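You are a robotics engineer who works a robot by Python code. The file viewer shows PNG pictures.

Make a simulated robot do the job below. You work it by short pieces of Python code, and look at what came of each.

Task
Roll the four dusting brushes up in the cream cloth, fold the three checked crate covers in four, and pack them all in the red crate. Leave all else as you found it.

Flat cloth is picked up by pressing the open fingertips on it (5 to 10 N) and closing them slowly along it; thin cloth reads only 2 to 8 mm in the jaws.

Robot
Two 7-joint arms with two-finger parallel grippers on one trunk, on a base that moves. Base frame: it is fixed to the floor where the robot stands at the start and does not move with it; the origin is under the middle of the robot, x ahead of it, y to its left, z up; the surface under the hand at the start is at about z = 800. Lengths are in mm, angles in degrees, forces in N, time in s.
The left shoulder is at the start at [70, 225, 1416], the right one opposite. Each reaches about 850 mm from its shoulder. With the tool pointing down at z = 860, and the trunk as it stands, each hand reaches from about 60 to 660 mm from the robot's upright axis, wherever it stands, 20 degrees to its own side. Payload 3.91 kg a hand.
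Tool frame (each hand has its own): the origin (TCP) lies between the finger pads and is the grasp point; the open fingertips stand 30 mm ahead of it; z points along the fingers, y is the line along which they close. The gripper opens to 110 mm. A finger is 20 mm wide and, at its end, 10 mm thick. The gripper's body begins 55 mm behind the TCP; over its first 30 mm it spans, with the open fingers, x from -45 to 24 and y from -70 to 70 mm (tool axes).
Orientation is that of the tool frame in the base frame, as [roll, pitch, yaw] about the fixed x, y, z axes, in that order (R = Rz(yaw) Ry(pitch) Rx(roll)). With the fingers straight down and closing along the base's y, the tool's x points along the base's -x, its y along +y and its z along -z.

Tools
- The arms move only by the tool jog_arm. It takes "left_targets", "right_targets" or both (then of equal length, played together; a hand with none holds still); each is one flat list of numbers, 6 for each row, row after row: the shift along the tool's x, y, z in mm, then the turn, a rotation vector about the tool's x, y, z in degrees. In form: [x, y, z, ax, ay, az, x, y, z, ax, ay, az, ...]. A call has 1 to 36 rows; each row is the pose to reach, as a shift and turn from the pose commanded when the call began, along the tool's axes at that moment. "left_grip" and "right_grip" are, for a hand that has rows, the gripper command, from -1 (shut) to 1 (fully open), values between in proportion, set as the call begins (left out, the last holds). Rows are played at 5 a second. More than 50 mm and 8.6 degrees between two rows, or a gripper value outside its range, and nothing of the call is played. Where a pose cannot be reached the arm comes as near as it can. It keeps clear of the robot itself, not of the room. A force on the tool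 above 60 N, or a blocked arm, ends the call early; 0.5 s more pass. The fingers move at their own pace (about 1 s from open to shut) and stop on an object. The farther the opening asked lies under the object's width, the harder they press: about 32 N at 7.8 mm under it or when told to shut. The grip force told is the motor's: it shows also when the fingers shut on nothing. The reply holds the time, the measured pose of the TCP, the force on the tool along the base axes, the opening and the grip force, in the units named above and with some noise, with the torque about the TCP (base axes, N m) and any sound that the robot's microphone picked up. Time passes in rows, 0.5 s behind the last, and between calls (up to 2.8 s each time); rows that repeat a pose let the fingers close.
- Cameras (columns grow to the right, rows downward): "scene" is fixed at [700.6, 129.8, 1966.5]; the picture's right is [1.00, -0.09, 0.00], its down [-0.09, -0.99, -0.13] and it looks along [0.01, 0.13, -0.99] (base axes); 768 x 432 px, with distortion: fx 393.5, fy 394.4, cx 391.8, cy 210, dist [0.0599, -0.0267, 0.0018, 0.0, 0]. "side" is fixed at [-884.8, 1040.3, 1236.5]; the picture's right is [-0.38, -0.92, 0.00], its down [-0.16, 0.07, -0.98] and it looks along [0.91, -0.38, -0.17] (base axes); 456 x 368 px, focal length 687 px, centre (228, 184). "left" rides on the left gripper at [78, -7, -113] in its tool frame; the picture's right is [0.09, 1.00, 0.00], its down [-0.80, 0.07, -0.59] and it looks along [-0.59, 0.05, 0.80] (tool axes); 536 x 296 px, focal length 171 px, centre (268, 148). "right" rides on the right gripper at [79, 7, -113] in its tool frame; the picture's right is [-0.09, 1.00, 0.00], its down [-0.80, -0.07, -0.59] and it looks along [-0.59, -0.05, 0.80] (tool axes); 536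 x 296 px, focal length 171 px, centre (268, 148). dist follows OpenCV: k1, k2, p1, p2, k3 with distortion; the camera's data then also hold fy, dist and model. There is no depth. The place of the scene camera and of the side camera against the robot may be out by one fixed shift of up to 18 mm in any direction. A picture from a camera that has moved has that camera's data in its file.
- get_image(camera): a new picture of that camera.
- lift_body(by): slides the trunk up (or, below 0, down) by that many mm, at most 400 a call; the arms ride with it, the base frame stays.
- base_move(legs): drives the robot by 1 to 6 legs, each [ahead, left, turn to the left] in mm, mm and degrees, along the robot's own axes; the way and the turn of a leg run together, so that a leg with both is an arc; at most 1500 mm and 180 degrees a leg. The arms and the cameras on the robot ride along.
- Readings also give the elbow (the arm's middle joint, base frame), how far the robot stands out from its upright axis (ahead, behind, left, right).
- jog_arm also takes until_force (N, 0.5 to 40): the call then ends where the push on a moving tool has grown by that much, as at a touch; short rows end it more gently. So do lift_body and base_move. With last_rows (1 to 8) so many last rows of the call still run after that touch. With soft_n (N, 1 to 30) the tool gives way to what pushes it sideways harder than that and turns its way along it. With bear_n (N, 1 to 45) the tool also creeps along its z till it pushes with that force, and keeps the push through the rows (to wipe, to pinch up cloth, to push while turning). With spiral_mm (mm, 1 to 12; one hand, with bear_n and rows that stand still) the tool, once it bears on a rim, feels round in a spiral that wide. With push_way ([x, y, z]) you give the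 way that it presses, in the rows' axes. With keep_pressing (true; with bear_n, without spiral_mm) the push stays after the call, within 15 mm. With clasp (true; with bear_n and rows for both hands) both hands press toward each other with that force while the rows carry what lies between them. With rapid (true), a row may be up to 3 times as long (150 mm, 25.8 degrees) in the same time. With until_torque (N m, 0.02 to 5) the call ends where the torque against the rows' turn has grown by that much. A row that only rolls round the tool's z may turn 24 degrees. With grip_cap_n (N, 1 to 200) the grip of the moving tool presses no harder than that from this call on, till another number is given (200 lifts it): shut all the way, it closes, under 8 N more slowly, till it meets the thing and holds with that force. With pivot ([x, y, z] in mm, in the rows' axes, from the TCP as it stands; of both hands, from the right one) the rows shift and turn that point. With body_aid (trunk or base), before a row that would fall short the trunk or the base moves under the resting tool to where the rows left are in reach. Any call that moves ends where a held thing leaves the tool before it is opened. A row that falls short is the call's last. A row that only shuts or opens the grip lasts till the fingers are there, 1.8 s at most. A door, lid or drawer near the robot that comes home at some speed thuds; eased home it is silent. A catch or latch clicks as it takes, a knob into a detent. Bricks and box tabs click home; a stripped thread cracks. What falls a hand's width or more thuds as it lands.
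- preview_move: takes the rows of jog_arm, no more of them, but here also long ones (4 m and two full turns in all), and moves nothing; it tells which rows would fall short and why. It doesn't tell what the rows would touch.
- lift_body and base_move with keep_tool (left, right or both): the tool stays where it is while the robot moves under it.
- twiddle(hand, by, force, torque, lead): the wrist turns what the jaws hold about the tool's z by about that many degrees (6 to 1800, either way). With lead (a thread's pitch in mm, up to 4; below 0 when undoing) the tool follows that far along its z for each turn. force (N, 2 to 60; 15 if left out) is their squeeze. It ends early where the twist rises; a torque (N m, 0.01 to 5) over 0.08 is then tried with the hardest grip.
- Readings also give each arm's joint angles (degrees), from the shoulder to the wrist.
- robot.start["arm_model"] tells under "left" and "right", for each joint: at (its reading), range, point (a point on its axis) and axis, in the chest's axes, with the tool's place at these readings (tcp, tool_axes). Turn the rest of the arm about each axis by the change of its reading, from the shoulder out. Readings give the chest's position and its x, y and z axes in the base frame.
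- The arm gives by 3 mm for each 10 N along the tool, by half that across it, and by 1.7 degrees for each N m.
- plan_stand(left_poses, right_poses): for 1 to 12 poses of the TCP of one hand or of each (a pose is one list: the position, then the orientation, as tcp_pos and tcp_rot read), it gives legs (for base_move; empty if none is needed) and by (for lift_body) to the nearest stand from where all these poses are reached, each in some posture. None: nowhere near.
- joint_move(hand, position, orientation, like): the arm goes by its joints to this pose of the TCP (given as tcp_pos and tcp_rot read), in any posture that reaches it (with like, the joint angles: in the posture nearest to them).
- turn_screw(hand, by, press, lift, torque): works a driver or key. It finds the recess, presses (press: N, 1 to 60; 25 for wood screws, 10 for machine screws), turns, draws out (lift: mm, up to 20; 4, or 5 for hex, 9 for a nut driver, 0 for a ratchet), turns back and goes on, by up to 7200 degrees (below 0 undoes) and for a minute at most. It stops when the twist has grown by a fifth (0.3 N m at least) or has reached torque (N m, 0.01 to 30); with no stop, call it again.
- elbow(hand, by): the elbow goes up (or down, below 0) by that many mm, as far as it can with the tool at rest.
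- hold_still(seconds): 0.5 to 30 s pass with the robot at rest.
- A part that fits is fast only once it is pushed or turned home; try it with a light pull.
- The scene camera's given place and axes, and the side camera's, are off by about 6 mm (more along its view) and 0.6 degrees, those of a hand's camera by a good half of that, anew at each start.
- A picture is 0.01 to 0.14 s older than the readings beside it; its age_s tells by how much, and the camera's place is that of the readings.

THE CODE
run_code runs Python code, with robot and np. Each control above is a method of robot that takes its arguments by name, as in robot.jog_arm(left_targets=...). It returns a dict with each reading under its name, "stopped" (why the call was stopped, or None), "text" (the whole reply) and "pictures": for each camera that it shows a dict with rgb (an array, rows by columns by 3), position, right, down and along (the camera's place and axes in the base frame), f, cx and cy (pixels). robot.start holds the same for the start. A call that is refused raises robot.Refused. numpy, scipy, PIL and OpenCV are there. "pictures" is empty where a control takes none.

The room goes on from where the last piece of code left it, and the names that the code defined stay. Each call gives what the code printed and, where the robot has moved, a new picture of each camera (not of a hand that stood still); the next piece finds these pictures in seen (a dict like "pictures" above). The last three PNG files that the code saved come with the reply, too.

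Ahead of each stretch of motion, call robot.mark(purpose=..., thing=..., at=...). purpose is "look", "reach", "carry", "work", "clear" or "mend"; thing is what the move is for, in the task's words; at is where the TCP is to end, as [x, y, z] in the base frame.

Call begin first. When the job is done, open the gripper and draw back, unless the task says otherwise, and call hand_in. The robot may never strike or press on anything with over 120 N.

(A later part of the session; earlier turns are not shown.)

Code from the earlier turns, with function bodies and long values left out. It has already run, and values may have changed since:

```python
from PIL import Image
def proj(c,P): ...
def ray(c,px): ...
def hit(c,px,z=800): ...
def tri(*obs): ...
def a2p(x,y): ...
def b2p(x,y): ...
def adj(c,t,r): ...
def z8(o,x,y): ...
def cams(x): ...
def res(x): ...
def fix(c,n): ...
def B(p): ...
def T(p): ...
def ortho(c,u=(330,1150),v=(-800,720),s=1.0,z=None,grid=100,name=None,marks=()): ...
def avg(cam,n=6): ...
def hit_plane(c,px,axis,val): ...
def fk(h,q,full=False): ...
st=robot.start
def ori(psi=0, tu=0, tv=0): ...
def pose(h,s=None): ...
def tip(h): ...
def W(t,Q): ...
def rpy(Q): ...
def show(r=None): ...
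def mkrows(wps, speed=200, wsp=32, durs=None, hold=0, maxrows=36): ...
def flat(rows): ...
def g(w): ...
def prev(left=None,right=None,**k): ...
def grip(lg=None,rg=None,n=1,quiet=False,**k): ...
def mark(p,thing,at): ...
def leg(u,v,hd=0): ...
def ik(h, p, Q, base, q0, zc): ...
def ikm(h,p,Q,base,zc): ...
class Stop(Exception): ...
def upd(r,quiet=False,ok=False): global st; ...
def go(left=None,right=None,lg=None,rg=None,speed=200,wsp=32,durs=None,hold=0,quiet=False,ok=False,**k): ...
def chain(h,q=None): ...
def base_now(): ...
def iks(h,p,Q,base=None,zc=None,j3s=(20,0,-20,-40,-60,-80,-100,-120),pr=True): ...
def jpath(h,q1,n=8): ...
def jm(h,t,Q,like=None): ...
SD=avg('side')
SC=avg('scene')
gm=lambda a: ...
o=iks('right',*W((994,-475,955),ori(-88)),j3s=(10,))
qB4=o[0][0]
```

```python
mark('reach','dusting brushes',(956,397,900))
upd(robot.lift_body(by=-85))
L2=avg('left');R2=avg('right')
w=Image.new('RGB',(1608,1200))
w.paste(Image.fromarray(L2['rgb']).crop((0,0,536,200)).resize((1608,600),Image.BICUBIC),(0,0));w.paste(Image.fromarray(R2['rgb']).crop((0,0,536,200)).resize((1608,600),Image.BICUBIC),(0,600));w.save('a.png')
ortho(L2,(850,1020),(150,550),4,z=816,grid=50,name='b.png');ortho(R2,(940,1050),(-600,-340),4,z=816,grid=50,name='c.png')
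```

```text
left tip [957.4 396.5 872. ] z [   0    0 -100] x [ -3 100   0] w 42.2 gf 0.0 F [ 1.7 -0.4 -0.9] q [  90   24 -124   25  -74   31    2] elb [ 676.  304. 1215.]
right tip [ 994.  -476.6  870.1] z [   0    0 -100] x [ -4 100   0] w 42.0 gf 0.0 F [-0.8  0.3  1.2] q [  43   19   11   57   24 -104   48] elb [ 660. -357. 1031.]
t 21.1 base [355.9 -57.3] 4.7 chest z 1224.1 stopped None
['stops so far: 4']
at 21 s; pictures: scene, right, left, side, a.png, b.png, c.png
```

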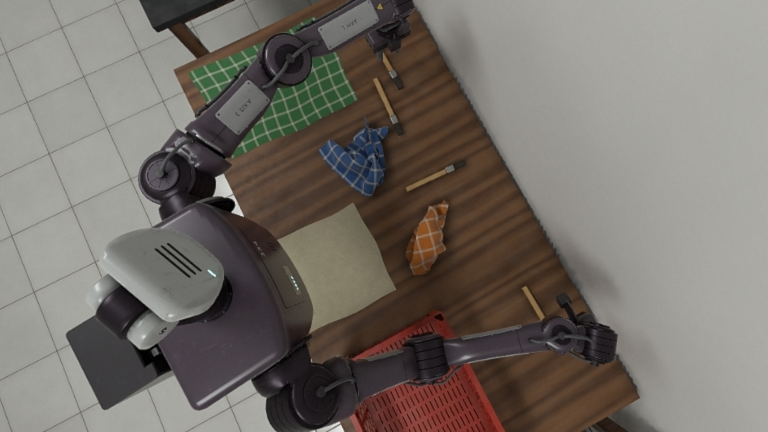

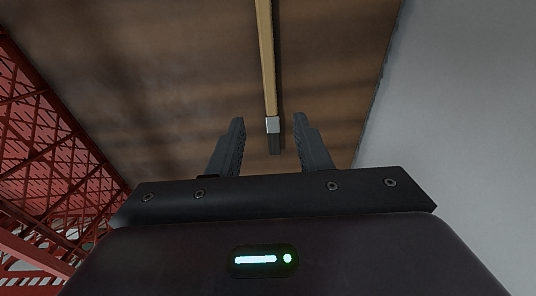

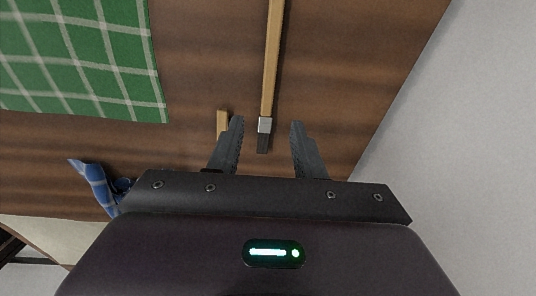

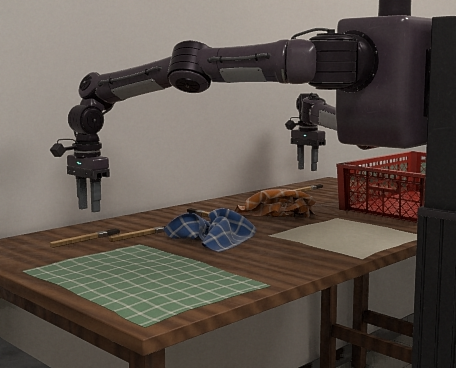

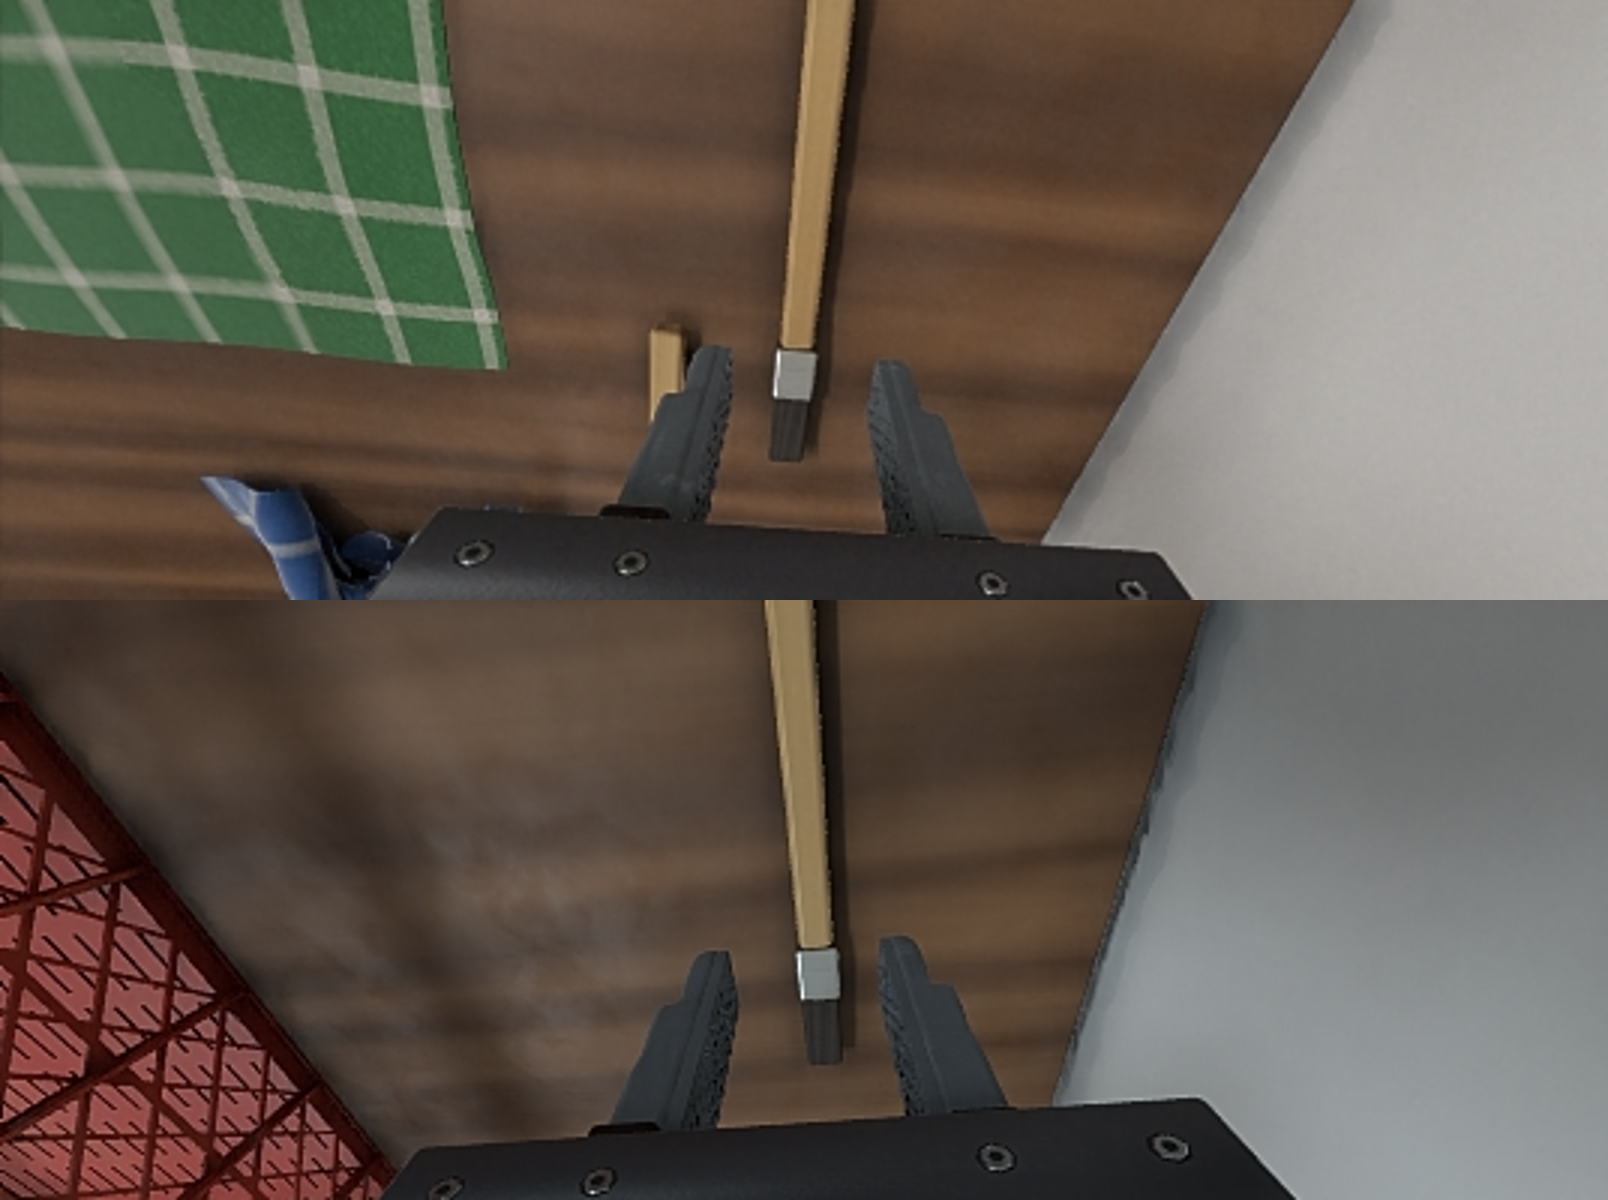

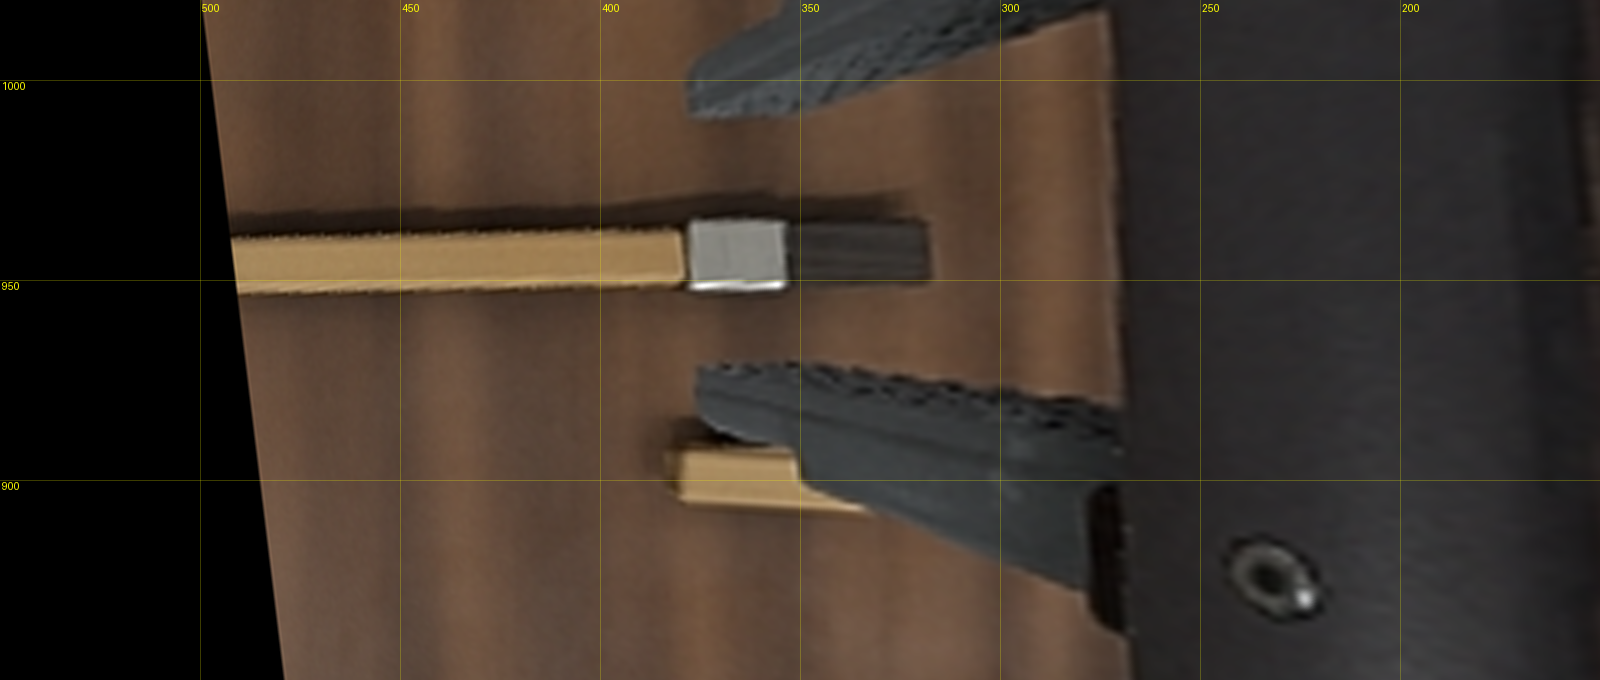

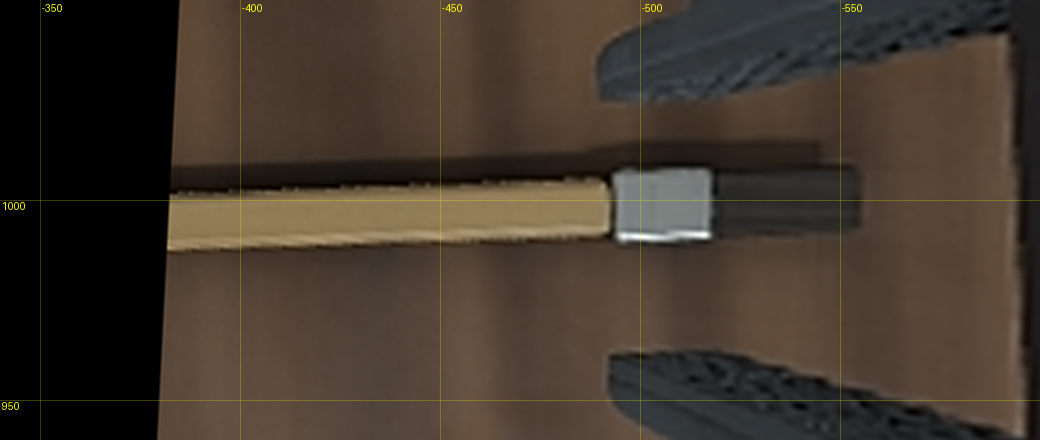

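```python
mark('reach','dusting brushes',(956,398,834))
go(left=[W((956,398,803.5),ori(-88.5))],right=[W((997,-472,803.5),ori(-88))],speed=110)
grip(lg=0,rg=0,grip_cap_n=20)
```

```text
left tip [955.6 398.1 801.9] z [  -1    0 -100] x [ -3 100   0] w 42.2 gf 0.1 F [ 1.8 -0.9 -1.3] q [  81   18 -136   16  -62   42    8] elb [ 681.  277. 1165.]
right tip [ 997.1 -471.   803.6] z [   0    0 -100] x [ -3 100   0] w 42.0 gf 0.1 F [-0.1  0.4  1.3] q [ 42  16  15  49  24 -93  48] elb [ 660. -343. 1025.]
t 23.5 base [355.9 -57.3] 4.7 chest z 1224.1 stopped None
["left joints allow a turn about the tool's z of: [190.0, -160.0]", "right joints allow a turn about the tool's z of: [170.0, -310.0]", 'stops so far: 4']
left tip [956.  398.  802.4] z [  -1    0 -100] x [ -3 100   0] w 13.2 gf 18.4 F [ 2.2 -1.  -0.2] q [  81   18 -136   16  -62   43    9] elb [ 682.  276. 1165.]
right tip [ 997.4 -470.3  803.8] z [   0    0 -100] x [ -3 100   0] w 13.2 gf 19.1 F [ 0.4 -0.3  0.8] q [ 42  16  15  49  24 -93  48] elb [ 660. -343. 1024.]
t 25.3 base [355.9 -57.3] 4.7 chest z 1224.1 stopped None
["left joints allow a turn about the tool's z of: [190.0, -160.0]", "right joints allow a turn about the tool's z of: [170.0, -310.0]", 'stops so far: 4']
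at 25 s; pictures: scene, right, left, side
```

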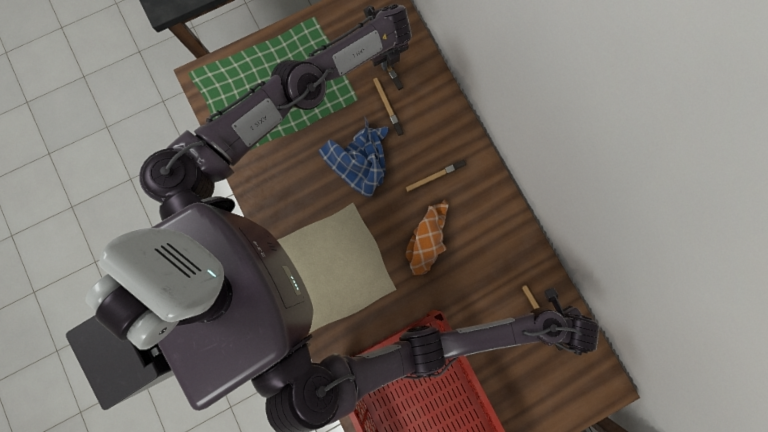

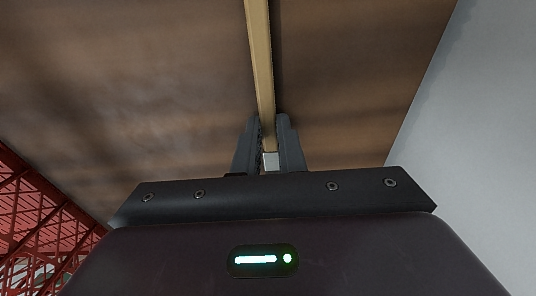

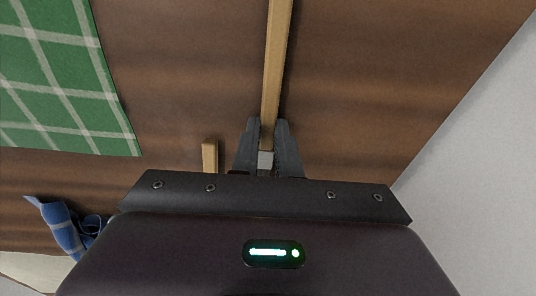

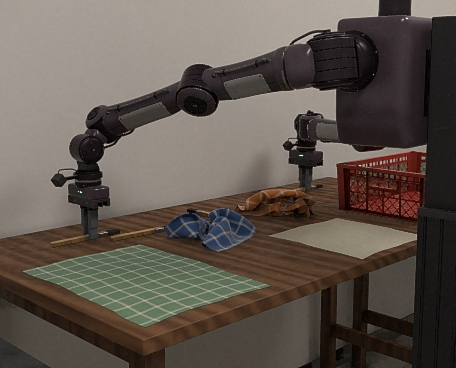

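```python
mark('carry','dusting brushes',(896,271,865))
go(left=[W((950,385,840),ori(-89)),W((896,271,835),ori(-93))],right=[W((997,-462,850),ori(-88)),W((985,-330,880),ori(-80))],speed=150)
L3=avg('left');SD=avg('side')
Image.fromarray(L3['rgb']).crop((168,0,368,200)).resize((1000,1000),Image.BICUBIC).save('a.png')
ortho(L3,(850,950),(150,420),5,z=813,grid=50,name='b.png')
Image.fromarray(SD['rgb']).crop((80,190,200,260)).resize((1440,840),Image.BICUBIC).save('c.png')
prev(right=[W((950,-60,890),ori(-45)),W((935,25.5,840),ori(-2))])
```

```text
left tip [891.3 269.7 835.4] z [   0    0 -100] x [  5 100   0] w 13.2 gf 18.8 F [ 3.   0.1 -1.8] q [  92   40 -111   74  -71    6   27] elb [ 633.  370. 1223.]
right tip [ 984.7 -330.1  880.7] z [  -1    0 -100] x [-17  98   0] w 13.2 gf 19.4 F [ 0.6 -1.  -0.5] q [  37   11   -2   72   28 -112   54] elb [ 643. -315. 1000.]
t 27.9 base [355.9 -57.3] 4.7 chest z 1223.5 stopped None
["left joints allow a turn about the tool's z of: [210.0, -150.0]", "right joints allow a turn about the tool's z of: [140.0, -30.0]", 'stops so far: 4']
15 rows: right hand would fall short: row 11, 12, 13, 14, 15 (row 11: the arm would meet the robot's body; short by 5.0 mm and 2.0 degrees; another posture of the arm reaches the last pose; with body_aid the robot looks for a place from which the rows are in reach)
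at 28 s; pictures: scene, right, left, side, a.png, b.png, c.png
```

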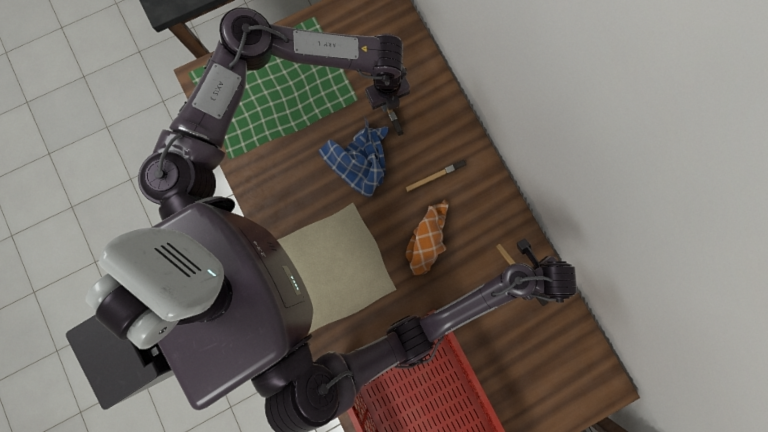

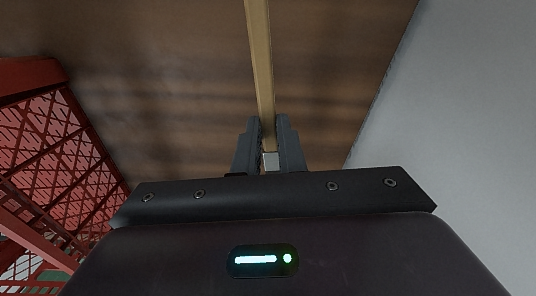

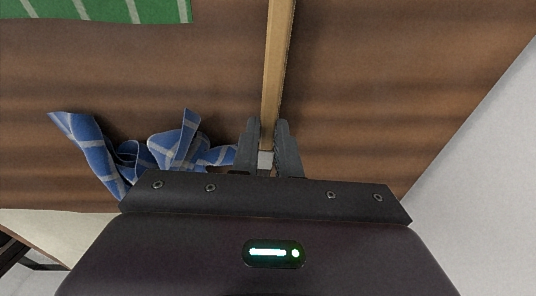

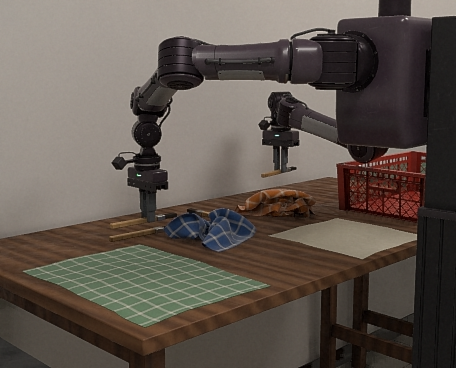

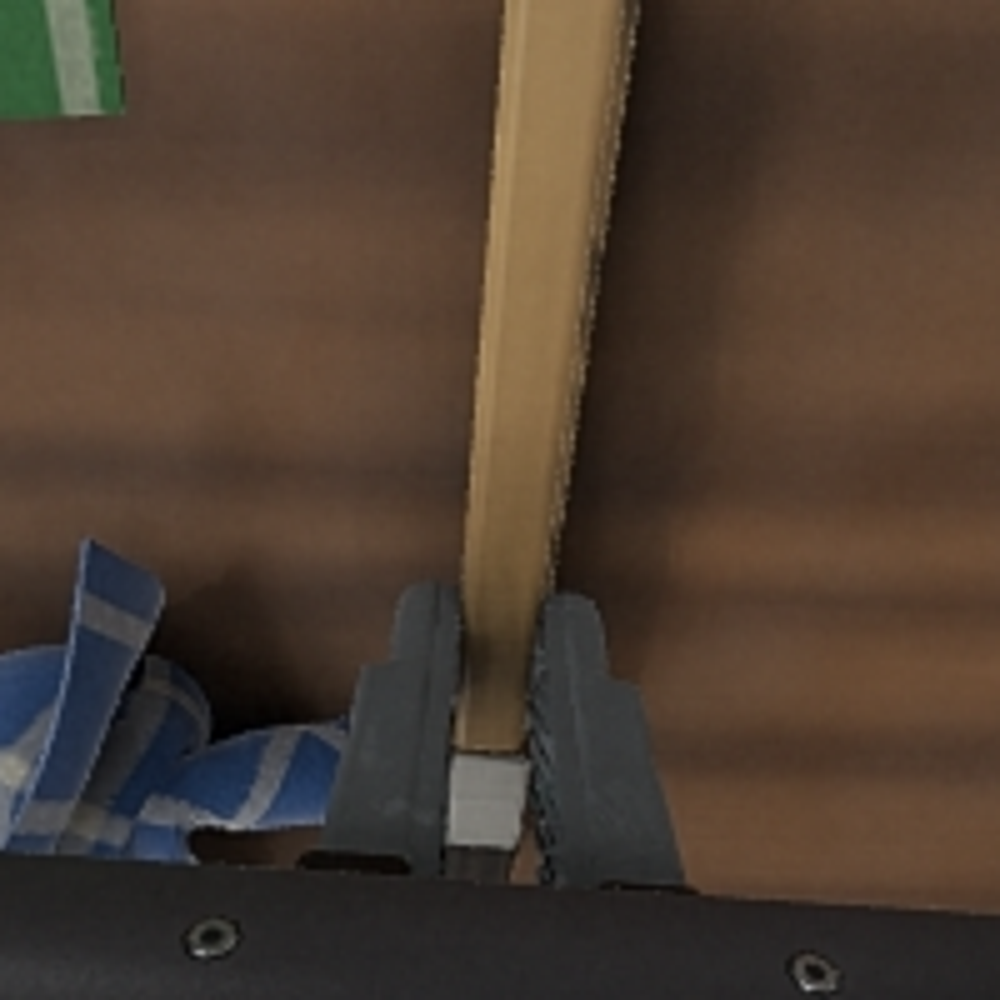

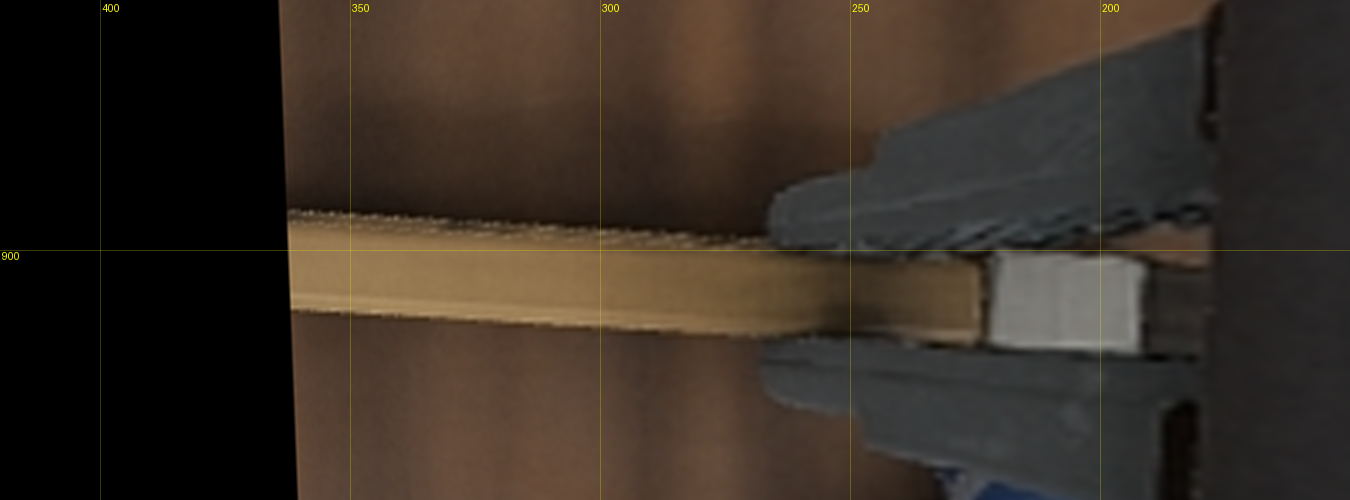

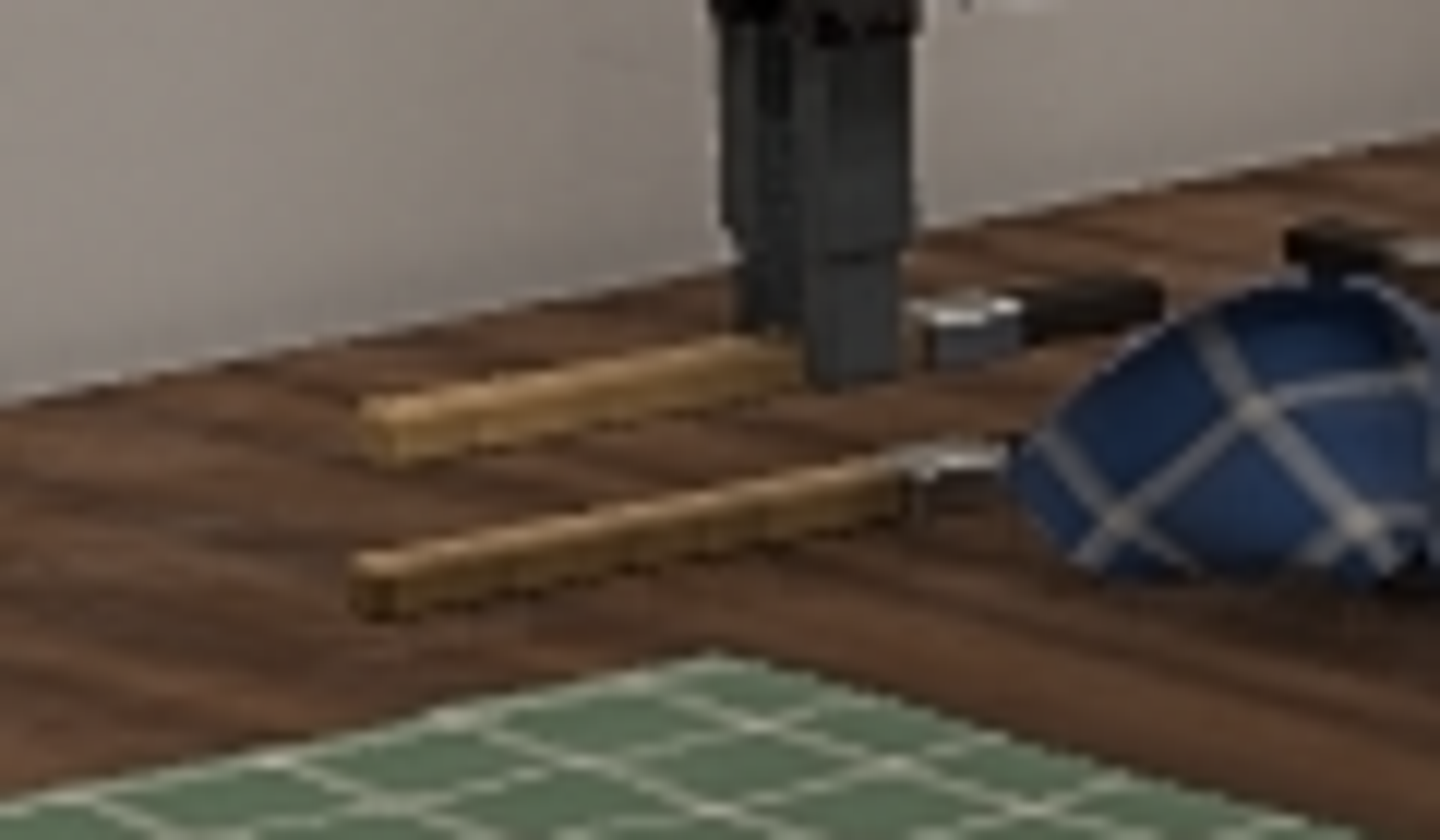

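```python
mark('carry','dusting brushes',(896,271,844))
go(left=[W((895.5,270.5,821),ori(-93)),W((895.5,270.5,814),ori(-93))],speed=40)
grip(lg=26,quiet=True)
mark('reach','dusting brushes',(896,271,832))
go(left=[W((895.5,270.5,802.5),ori(-93))],speed=50)
L3=avg('left');SD=avg('side')
Image.fromarray(L3['rgb']).crop((168,0,368,200)).resize((1000,1000),Image.BICUBIC).save('a.png')
Image.fromarray(SD['rgb']).crop((80,190,200,260)).resize((1440,840),Image.BICUBIC).save('c.png')
```

```text
left tip [896.1 270.5 814.6] z [   0    0 -100] x [  5 100   0] w 13.2 gf 17.9 F [ 2.1 -1.  -0.2] q [  89   38 -112   70  -68    6   26] elb [ 638.  363. 1212.]
right tip [ 984.6 -330.2  880.7] z [  -1    0 -100] x [-17  98   0] w 13.2 gf 19.0 F [ 0.6 -0.8 -0.5] q [  37   11   -2   72   28 -112   54] elb [ 643. -315. 1000.]
t 29.2 base [355.9 -57.3] 4.7 chest z 1223.5 stopped None
["left joints allow a turn about the tool's z of: [210.0, -150.0]", 'stops so far: 4']
left tip [895.5 270.8 802.9] z [   0    0 -100] x [  5 100   0] w 26.2 gf 0.0 F [ 2.6 -1.6  0.4] q [  88   37 -112   69  -67    6   26] elb [ 640.  360. 1206.]
right tip [ 984.6 -330.2  880.6] z [  -1    0 -100] x [-17  98   0] w 13.2 gf 19.3 F [ 0.6 -1.  -0.5] q [  37   11   -2   72   28 -112   54] elb [ 643. -315. 1000.]
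t 30.9 base [355.9 -57.3] 4.7 chest z 1223.5 stopped None
["left joints allow a turn about the tool's z of: [210.0, -160.0]", 'stops so far: 4']
at 31 s; pictures: scene, left, side, a.png, c.png
```

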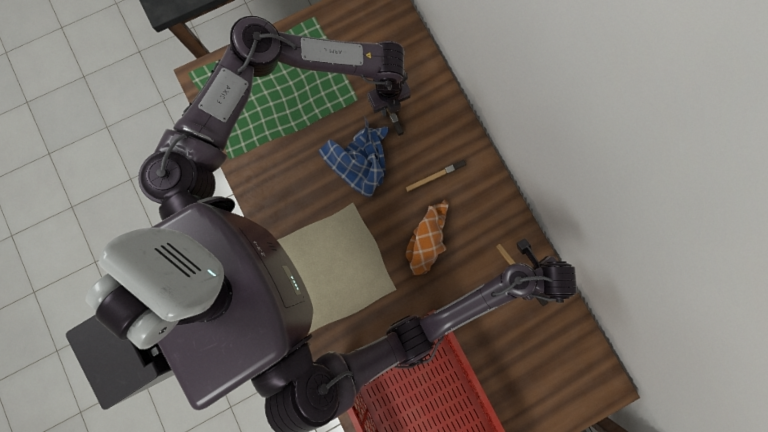

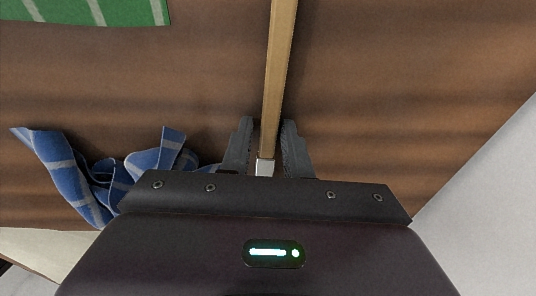

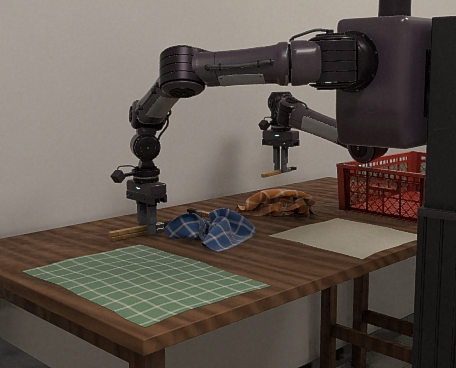

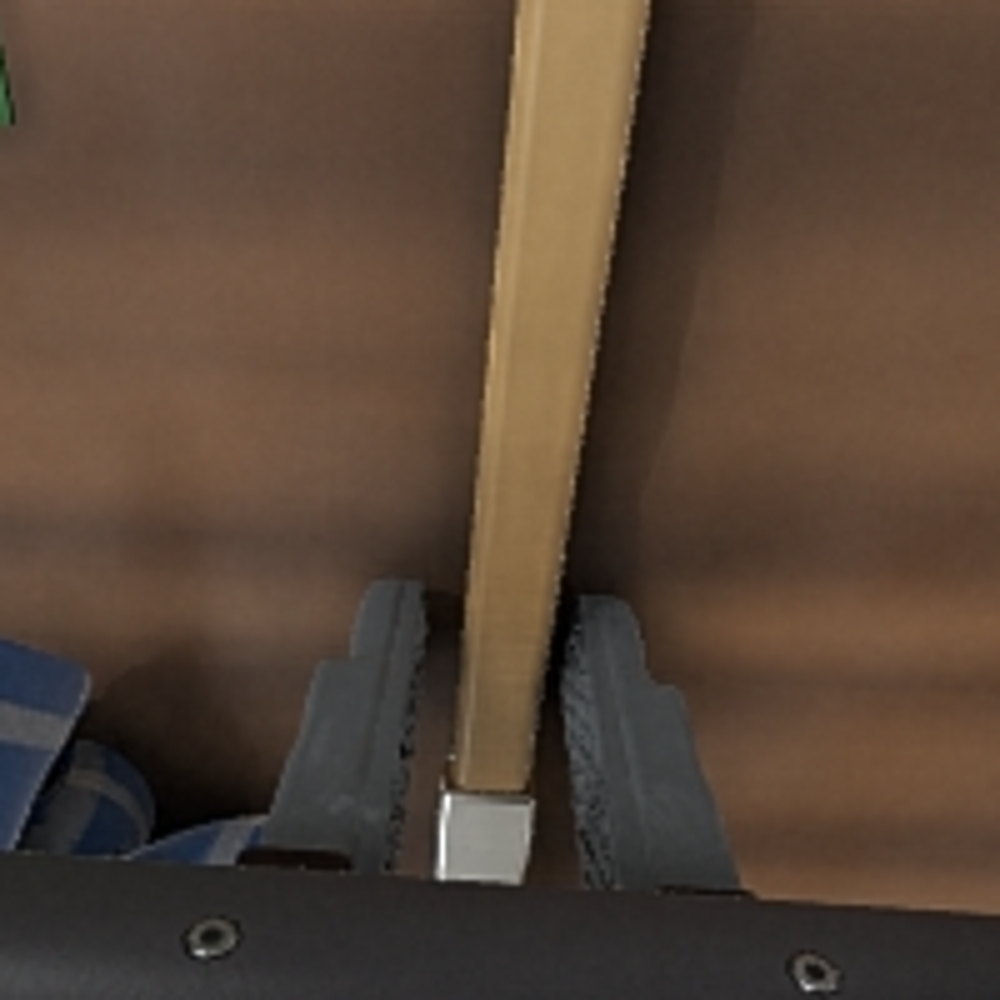

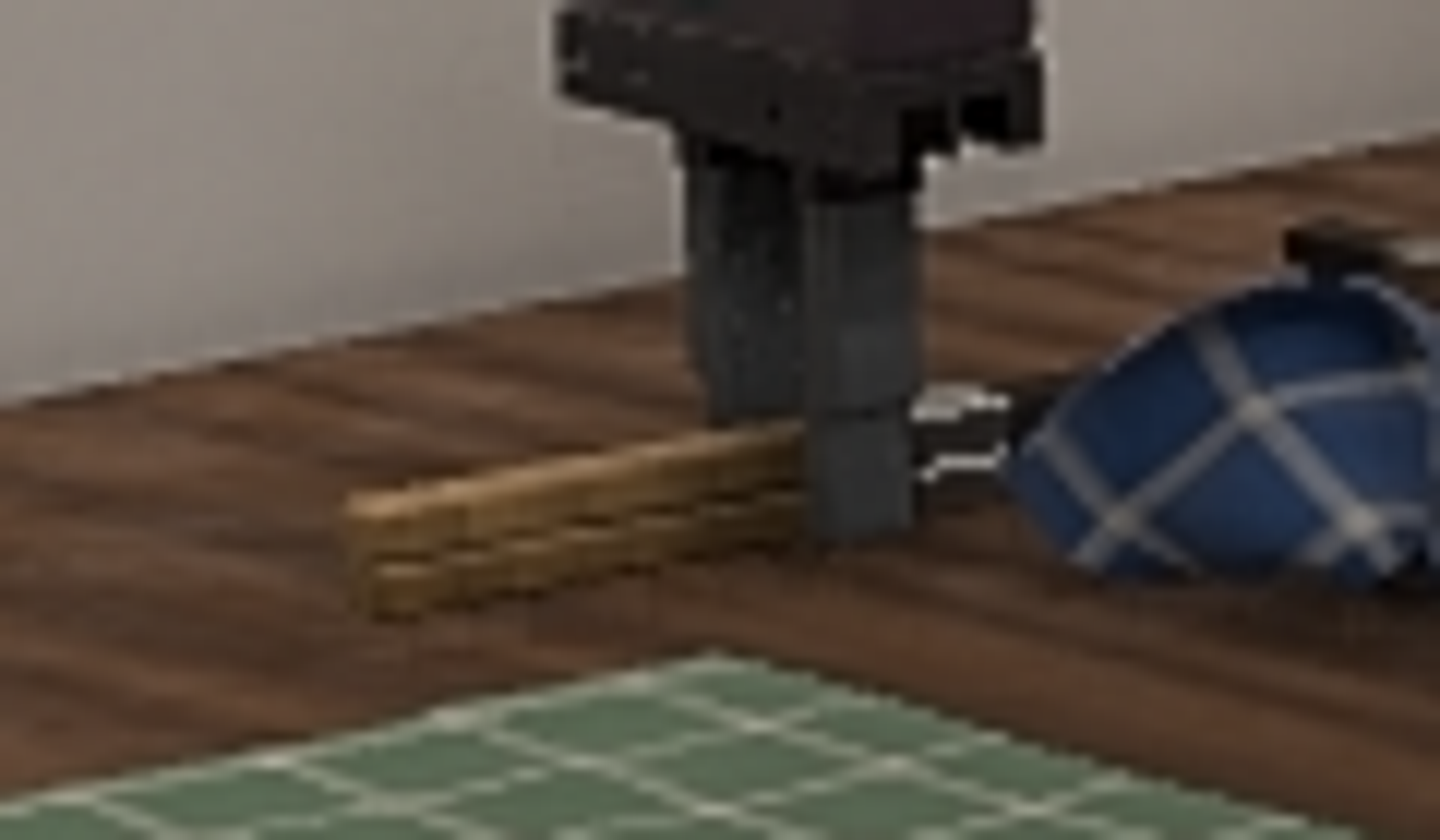

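```python
grip(lg=0,quiet=True)
mark('carry','dusting brushes',(895,271,950))
upd(robot.lift_body(by=120))
iks('right',*W((933,26,803),ori(-2)),base=(340,110,4.7),zc=1343,j3s=(0,-20,-40))
iks('right',*W((940,10,900),ori(-10)),base=(340,110,4.7),zc=1343,j3s=(0,-20,-40))
mark('carry','dusting brushes',(969,-163,1030))
upd(robot.base_move(legs=[leg(340,110,4.7)]))
prev(right=[W((945,-20,900),ori(-25)),W((933.5,26,835),ori(-2))])
```

```text
left tip [895.8 270.8 922.1] z [   0    0 -100] x [  5 100   0] w 13.4 gf 18.9 F [ 3.9 -1.5 -2.2] q [  89   37 -113   70  -66    7   26] elb [ 640.  360. 1329.]
right tip [ 984.9 -330.2  999.3] z [  -1    0 -100] x [-18  98   0] w 13.2 gf 18.7 F [-0.3 -0.3 -1.7] q [  37   11   -2   72   29 -112   53] elb [ 643. -315. 1120.]
t 34.4 base [355.9 -57.3] 4.7 chest z 1343.6 stopped None
['stops so far: 4']
   [ 36. -15.  -0.  41.  46. -73. -30.] 0.0 [ 609.  -17. 1121.]
   [ 41.   3. -20.  39. -51. -70.  69.] 0.0 [ 639. -103. 1128.]
   [ 50.   6. -40.  29. -63. -52.  88.] 0.0 [ 670. -107. 1164.]
   [ 31.  -5.  -0.  65. -33. -98.  50.] 0.0 [ 599.  -72. 1099.]
   [ 37.  -6. -19.  56.  62. -97. -28.] 3.1 [ 618.  -56. 1116.]
   [ 57.  10. -40.  37. -83. -52. 114.] 11.1 [ 689. -127. 1195.]
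left tip [878.9 439.9 922.5] z [   0    0 -100] x [  5 100   0] w 13.4 gf 19.3 F [ 2.7 -1.1 -2.4] q [  89   37 -113   70  -66    7   26] elb [ 622.  529. 1330.]
right tip [ 967.2 -161.3 1000.6] z [  -1    0 -100] x [-17  98   0] w 13.2 gf 19.2 F [ 0.1 -1.   0.6] q [  37   11   -3   72   29 -112   53] elb [ 625. -148. 1120.]
t 36.5 base [338.4 110.6] 5.0 chest z 1343.6 stopped None
['stops so far: 4']
14 rows: every row is in reach
at 37 s; pictures: scene, right, left, side
```

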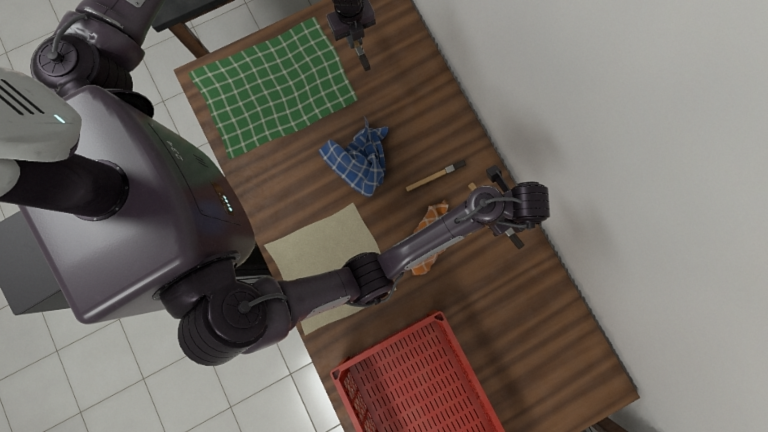

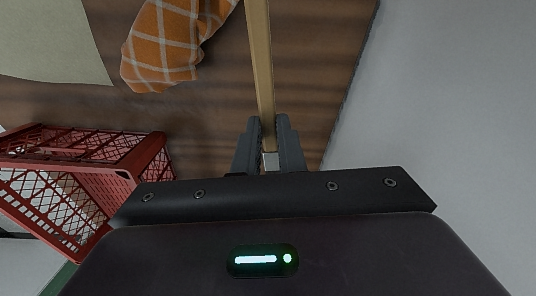

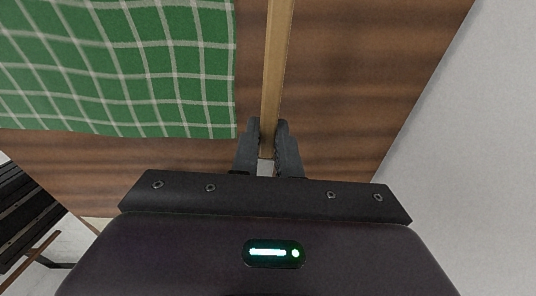

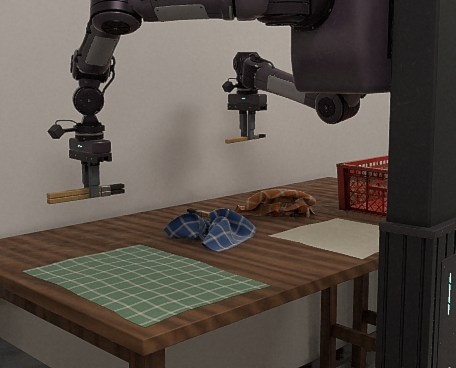

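```python
mark('carry','dusting brushes',(934,26,865))
go(right=[W((948,-30,885),ori(-50)),W((933.5,26,838),ori(-2))],speed=200,wsp=40)
R3=avg('right');SC=avg('scene')
Image.fromarray(R3['rgb']).crop((168,0,368,200)).resize((1000,1000),Image.BICUBIC).save('a.png')
ortho(R3,(800,1000),(-30,80),5,z=813,grid=50,name='b.png')
```

```text
left tip [879.  439.2 922.7] z [   0    0 -100] x [  5 100   0] w 13.4 gf 18.9 F [ 2.4 -0.7 -2.5] q [  89   37 -113   70  -66    7   26] elb [ 623.  529. 1330.]
right tip [933.6  25.3 837.7] z [   0    0 -100] x [-100    4    0] w 13.2 gf 19.0 F [ 1.7 -0.8  0.5] q [ 28  -5  -8  61  -1 -89  18] elb [ 582.  -68. 1088.]
t 40.1 base [338.4 110.6] 4.9 chest z 1343.6 stopped None
["right joints allow a turn about the tool's z of: [110.0, -330.0]", 'stops so far: 4']
at 40 s; pictures: scene, right, side, a.png, b.png
```

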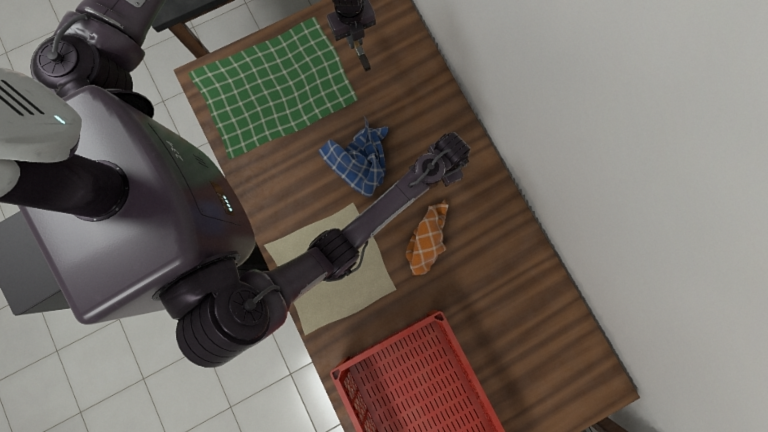

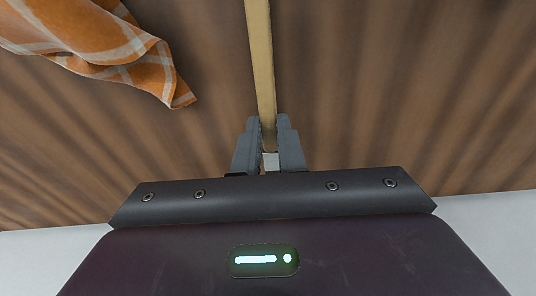

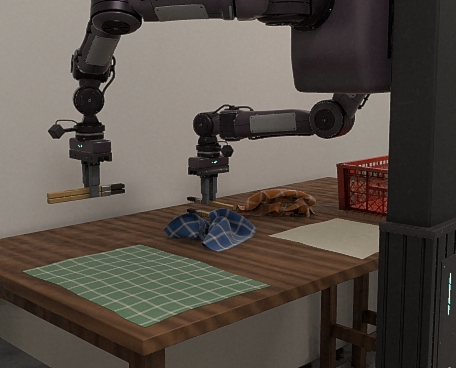

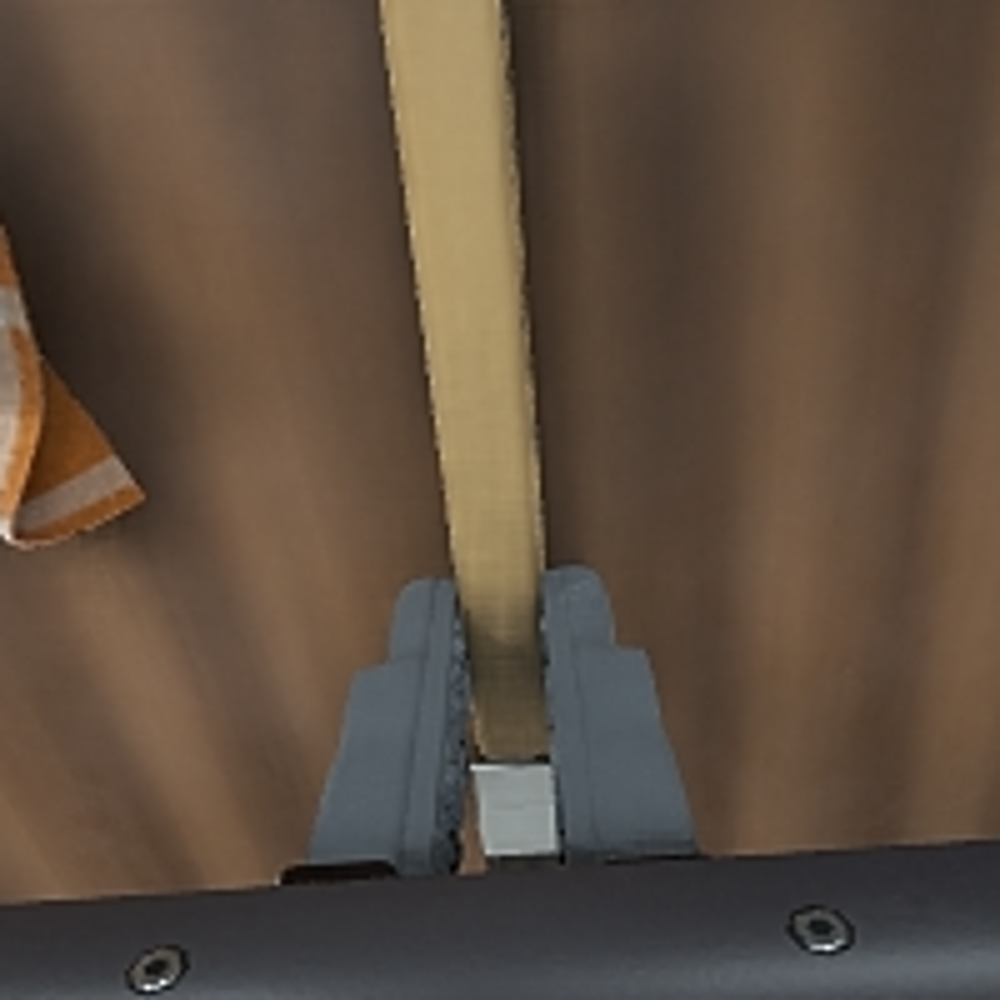

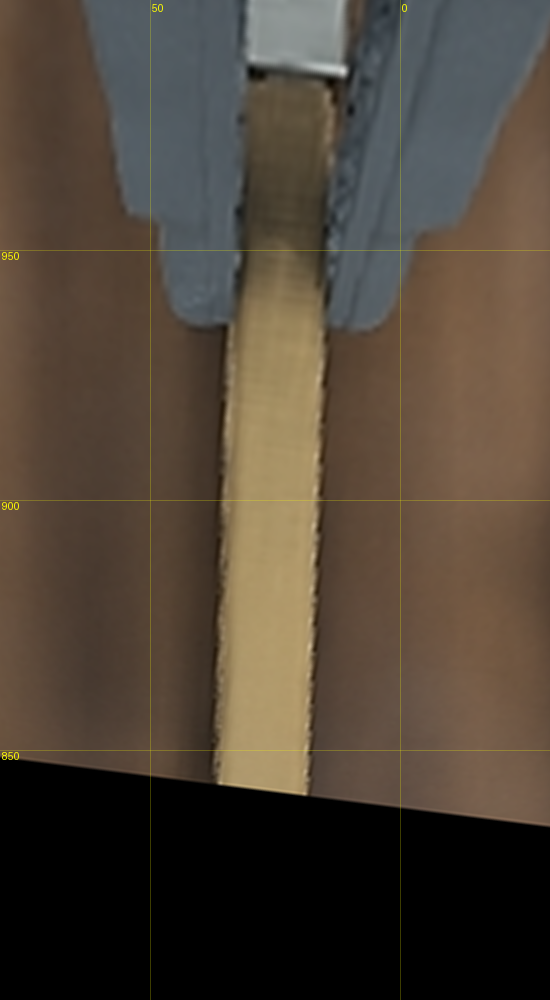

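```python
mark('carry','dusting brushes',(934,26,846))
go(right=[W((933.5,26,815.7),ori(-2))],speed=45)
grip(rg=26,quiet=True)
mark('reach','dusting brushes',(934,26,833))
go(right=[W((933.5,26,802.8),ori(-2))],speed=50,quiet=True)
grip(rg=0)
for bs,zc in [((150,-69,0),1400),((170,-69,0),1344),((130,-69,0),1300)]:
    print(bs,zc)
    iks('left',*W((490,-69,805),ori(-90)),base=bs,zc=zc,j3s=(0,-30,-60))
    iks('left',*W((405,10,801),ori(-90)),base=bs,zc=zc,j3s=(0,-30,-60))
    iks('left',*W((660,10,801),ori(-90)),base=bs,zc=zc,j3s=(0,-30,-60))
```

```text
left tip [878.9 439.2 922.8] z [   0    0 -100] x [  5 100   0] w 13.4 gf 19.1 F [ 2.5 -0.6 -2.4] q [  89   37 -113   70  -66    7   26] elb [ 623.  529. 1330.]
right tip [933.2  25.6 815.5] z [   0   -1 -100] x [-100    4    0] w 13.2 gf 18.6 F [1.2 0.2 1.8] q [ 28  -4  -9  56  -1 -85  18] elb [ 584.  -68. 1090.]
t 41.3 base [338.4 110.6] 4.9 chest z 1343.6 stopped None
["right joints allow a turn about the tool's z of: [90.0, -330.0]", 'stops so far: 4']
left tip [879.2 439.2 922.6] z [   0    0 -100] x [  5 100   0] w 13.4 gf 18.7 F [ 2.4 -0.5 -2.5] q [  89   37 -113   70  -66    7   26] elb [ 623.  529. 1330.]
right tip [933.7  26.2 803. ] z [   0    0 -100] x [-100    4    0] w 13.4 gf 19.5 F [0.7 0.1 1.4] q [ 29  -5  -8  54  -1 -82  18] elb [ 586.  -66. 1091.]
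t 44.6 base [338.4 110.6] 4.9 chest z 1343.6 stopped None
["right joints allow a turn about the tool's z of: [80.0, -330.0]", 'stops so far: 4']
(150, -69, 0) 1400
   [ -2.  -1. -24.  84. -45. -84. -21.] 61.1 [ 231.  142. 1101.]
   [ -1.   4. -35.  84. -27. -81. -28.] 13.7 [ 233.  162. 1101.]
   [ 23.  12. -60.  76. -67. -62.  31.] 0.0 [ 346.  199. 1132.]
   [-23.   9. -18. 103. -32. -79. -38.] 50.6 [ 122.  194. 1119.]
   [-20.  16. -33. 102. -12. -77. -43.] 7.1 [ 135.  226. 1121.]
   [ 10.  30. -60.  97. -60. -62.  29.] 0.0 [ 277.  290. 1139.]
   [  23.  -22.   -0.   47.   50.  -64. -128.] 0.0 [ 350.   45. 1153.]
   [ 29.   3. -30.  49. -47. -66. -20.] 0.0 [ 382.  162. 1148.]
   [ 44.   8. -60.  41. -61. -42.  10.] 0.0 [ 436.  177. 1193.]
(170, -69, 0) 1344
   [  -4.  -13.  -13.   89.  -83. -102.    6.] 37.2 [ 237.   84. 1053.]
   [ -2.   1. -30.  92. -64. -90.   4.] 0.0 [ 248.  148. 1044.]
   [   4.   -0.  -58.   88.   83.  -93. -115.] 6.6 [ 270.  138. 1046.]
   [-22.  -2. -10. 109. -83. -94.   2.] 31.2 [ 144.  140. 1060.]
   [-13.  17. -30. 108. -80. -82.  23.] 0.0 [ 194.  231. 1058.]
   [ 13.  30. -60. 107. -83. -64.  54.] 0.6 [ 309.  291. 1087.]
   [ 17.  -3. -10.  70. -48. -87. -32.] 24.0 [ 345.  135. 1064.]
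   [ 30.   7. -30.  60. -74. -69.   7.] 0.0 [ 404.  179. 1094.]
   [ 44.  14. -60.  59. -75. -44.  27.] 0.0 [ 454.  213. 1142.]
(130, -69, 0) 1300
   [  -1.  -20.   -7.   89.  -83. -109.    0.] 18.1 [ 215.   48. 1020.]
   [ -3.  -2. -30.  99. -26. -98. -34.] 0.0 [ 200.  134. 1001.]
   [  12.    4.  -60.   91.   74. -103. -104.] 0.0 [ 273.  159. 1009.]
   [ -21.  -13.   -4.  112.  -83. -103.   -8.] 10.0 [ 114.   84. 1022.]
   [-22.  13. -30. 118.  -8. -93. -50.] 0.0 [ 106.  211. 1021.]
   [ 24.  35. -65. 111. -83. -53.  58.] 24.7 [ 314.  311. 1072.]
   [ 26.  -6.  -5.  64. -59. -92. -23.] 14.0 [ 349.  123. 1042.]
   [ 40.   5. -30.  52. -82. -68.  13.] 0.0 [ 407.  168. 1083.]
   [ 52.  12. -60.  53. -80. -40.  28.] 0.0 [ 442.  198. 1128.]
at 45 s; pictures: scene, right, side
```

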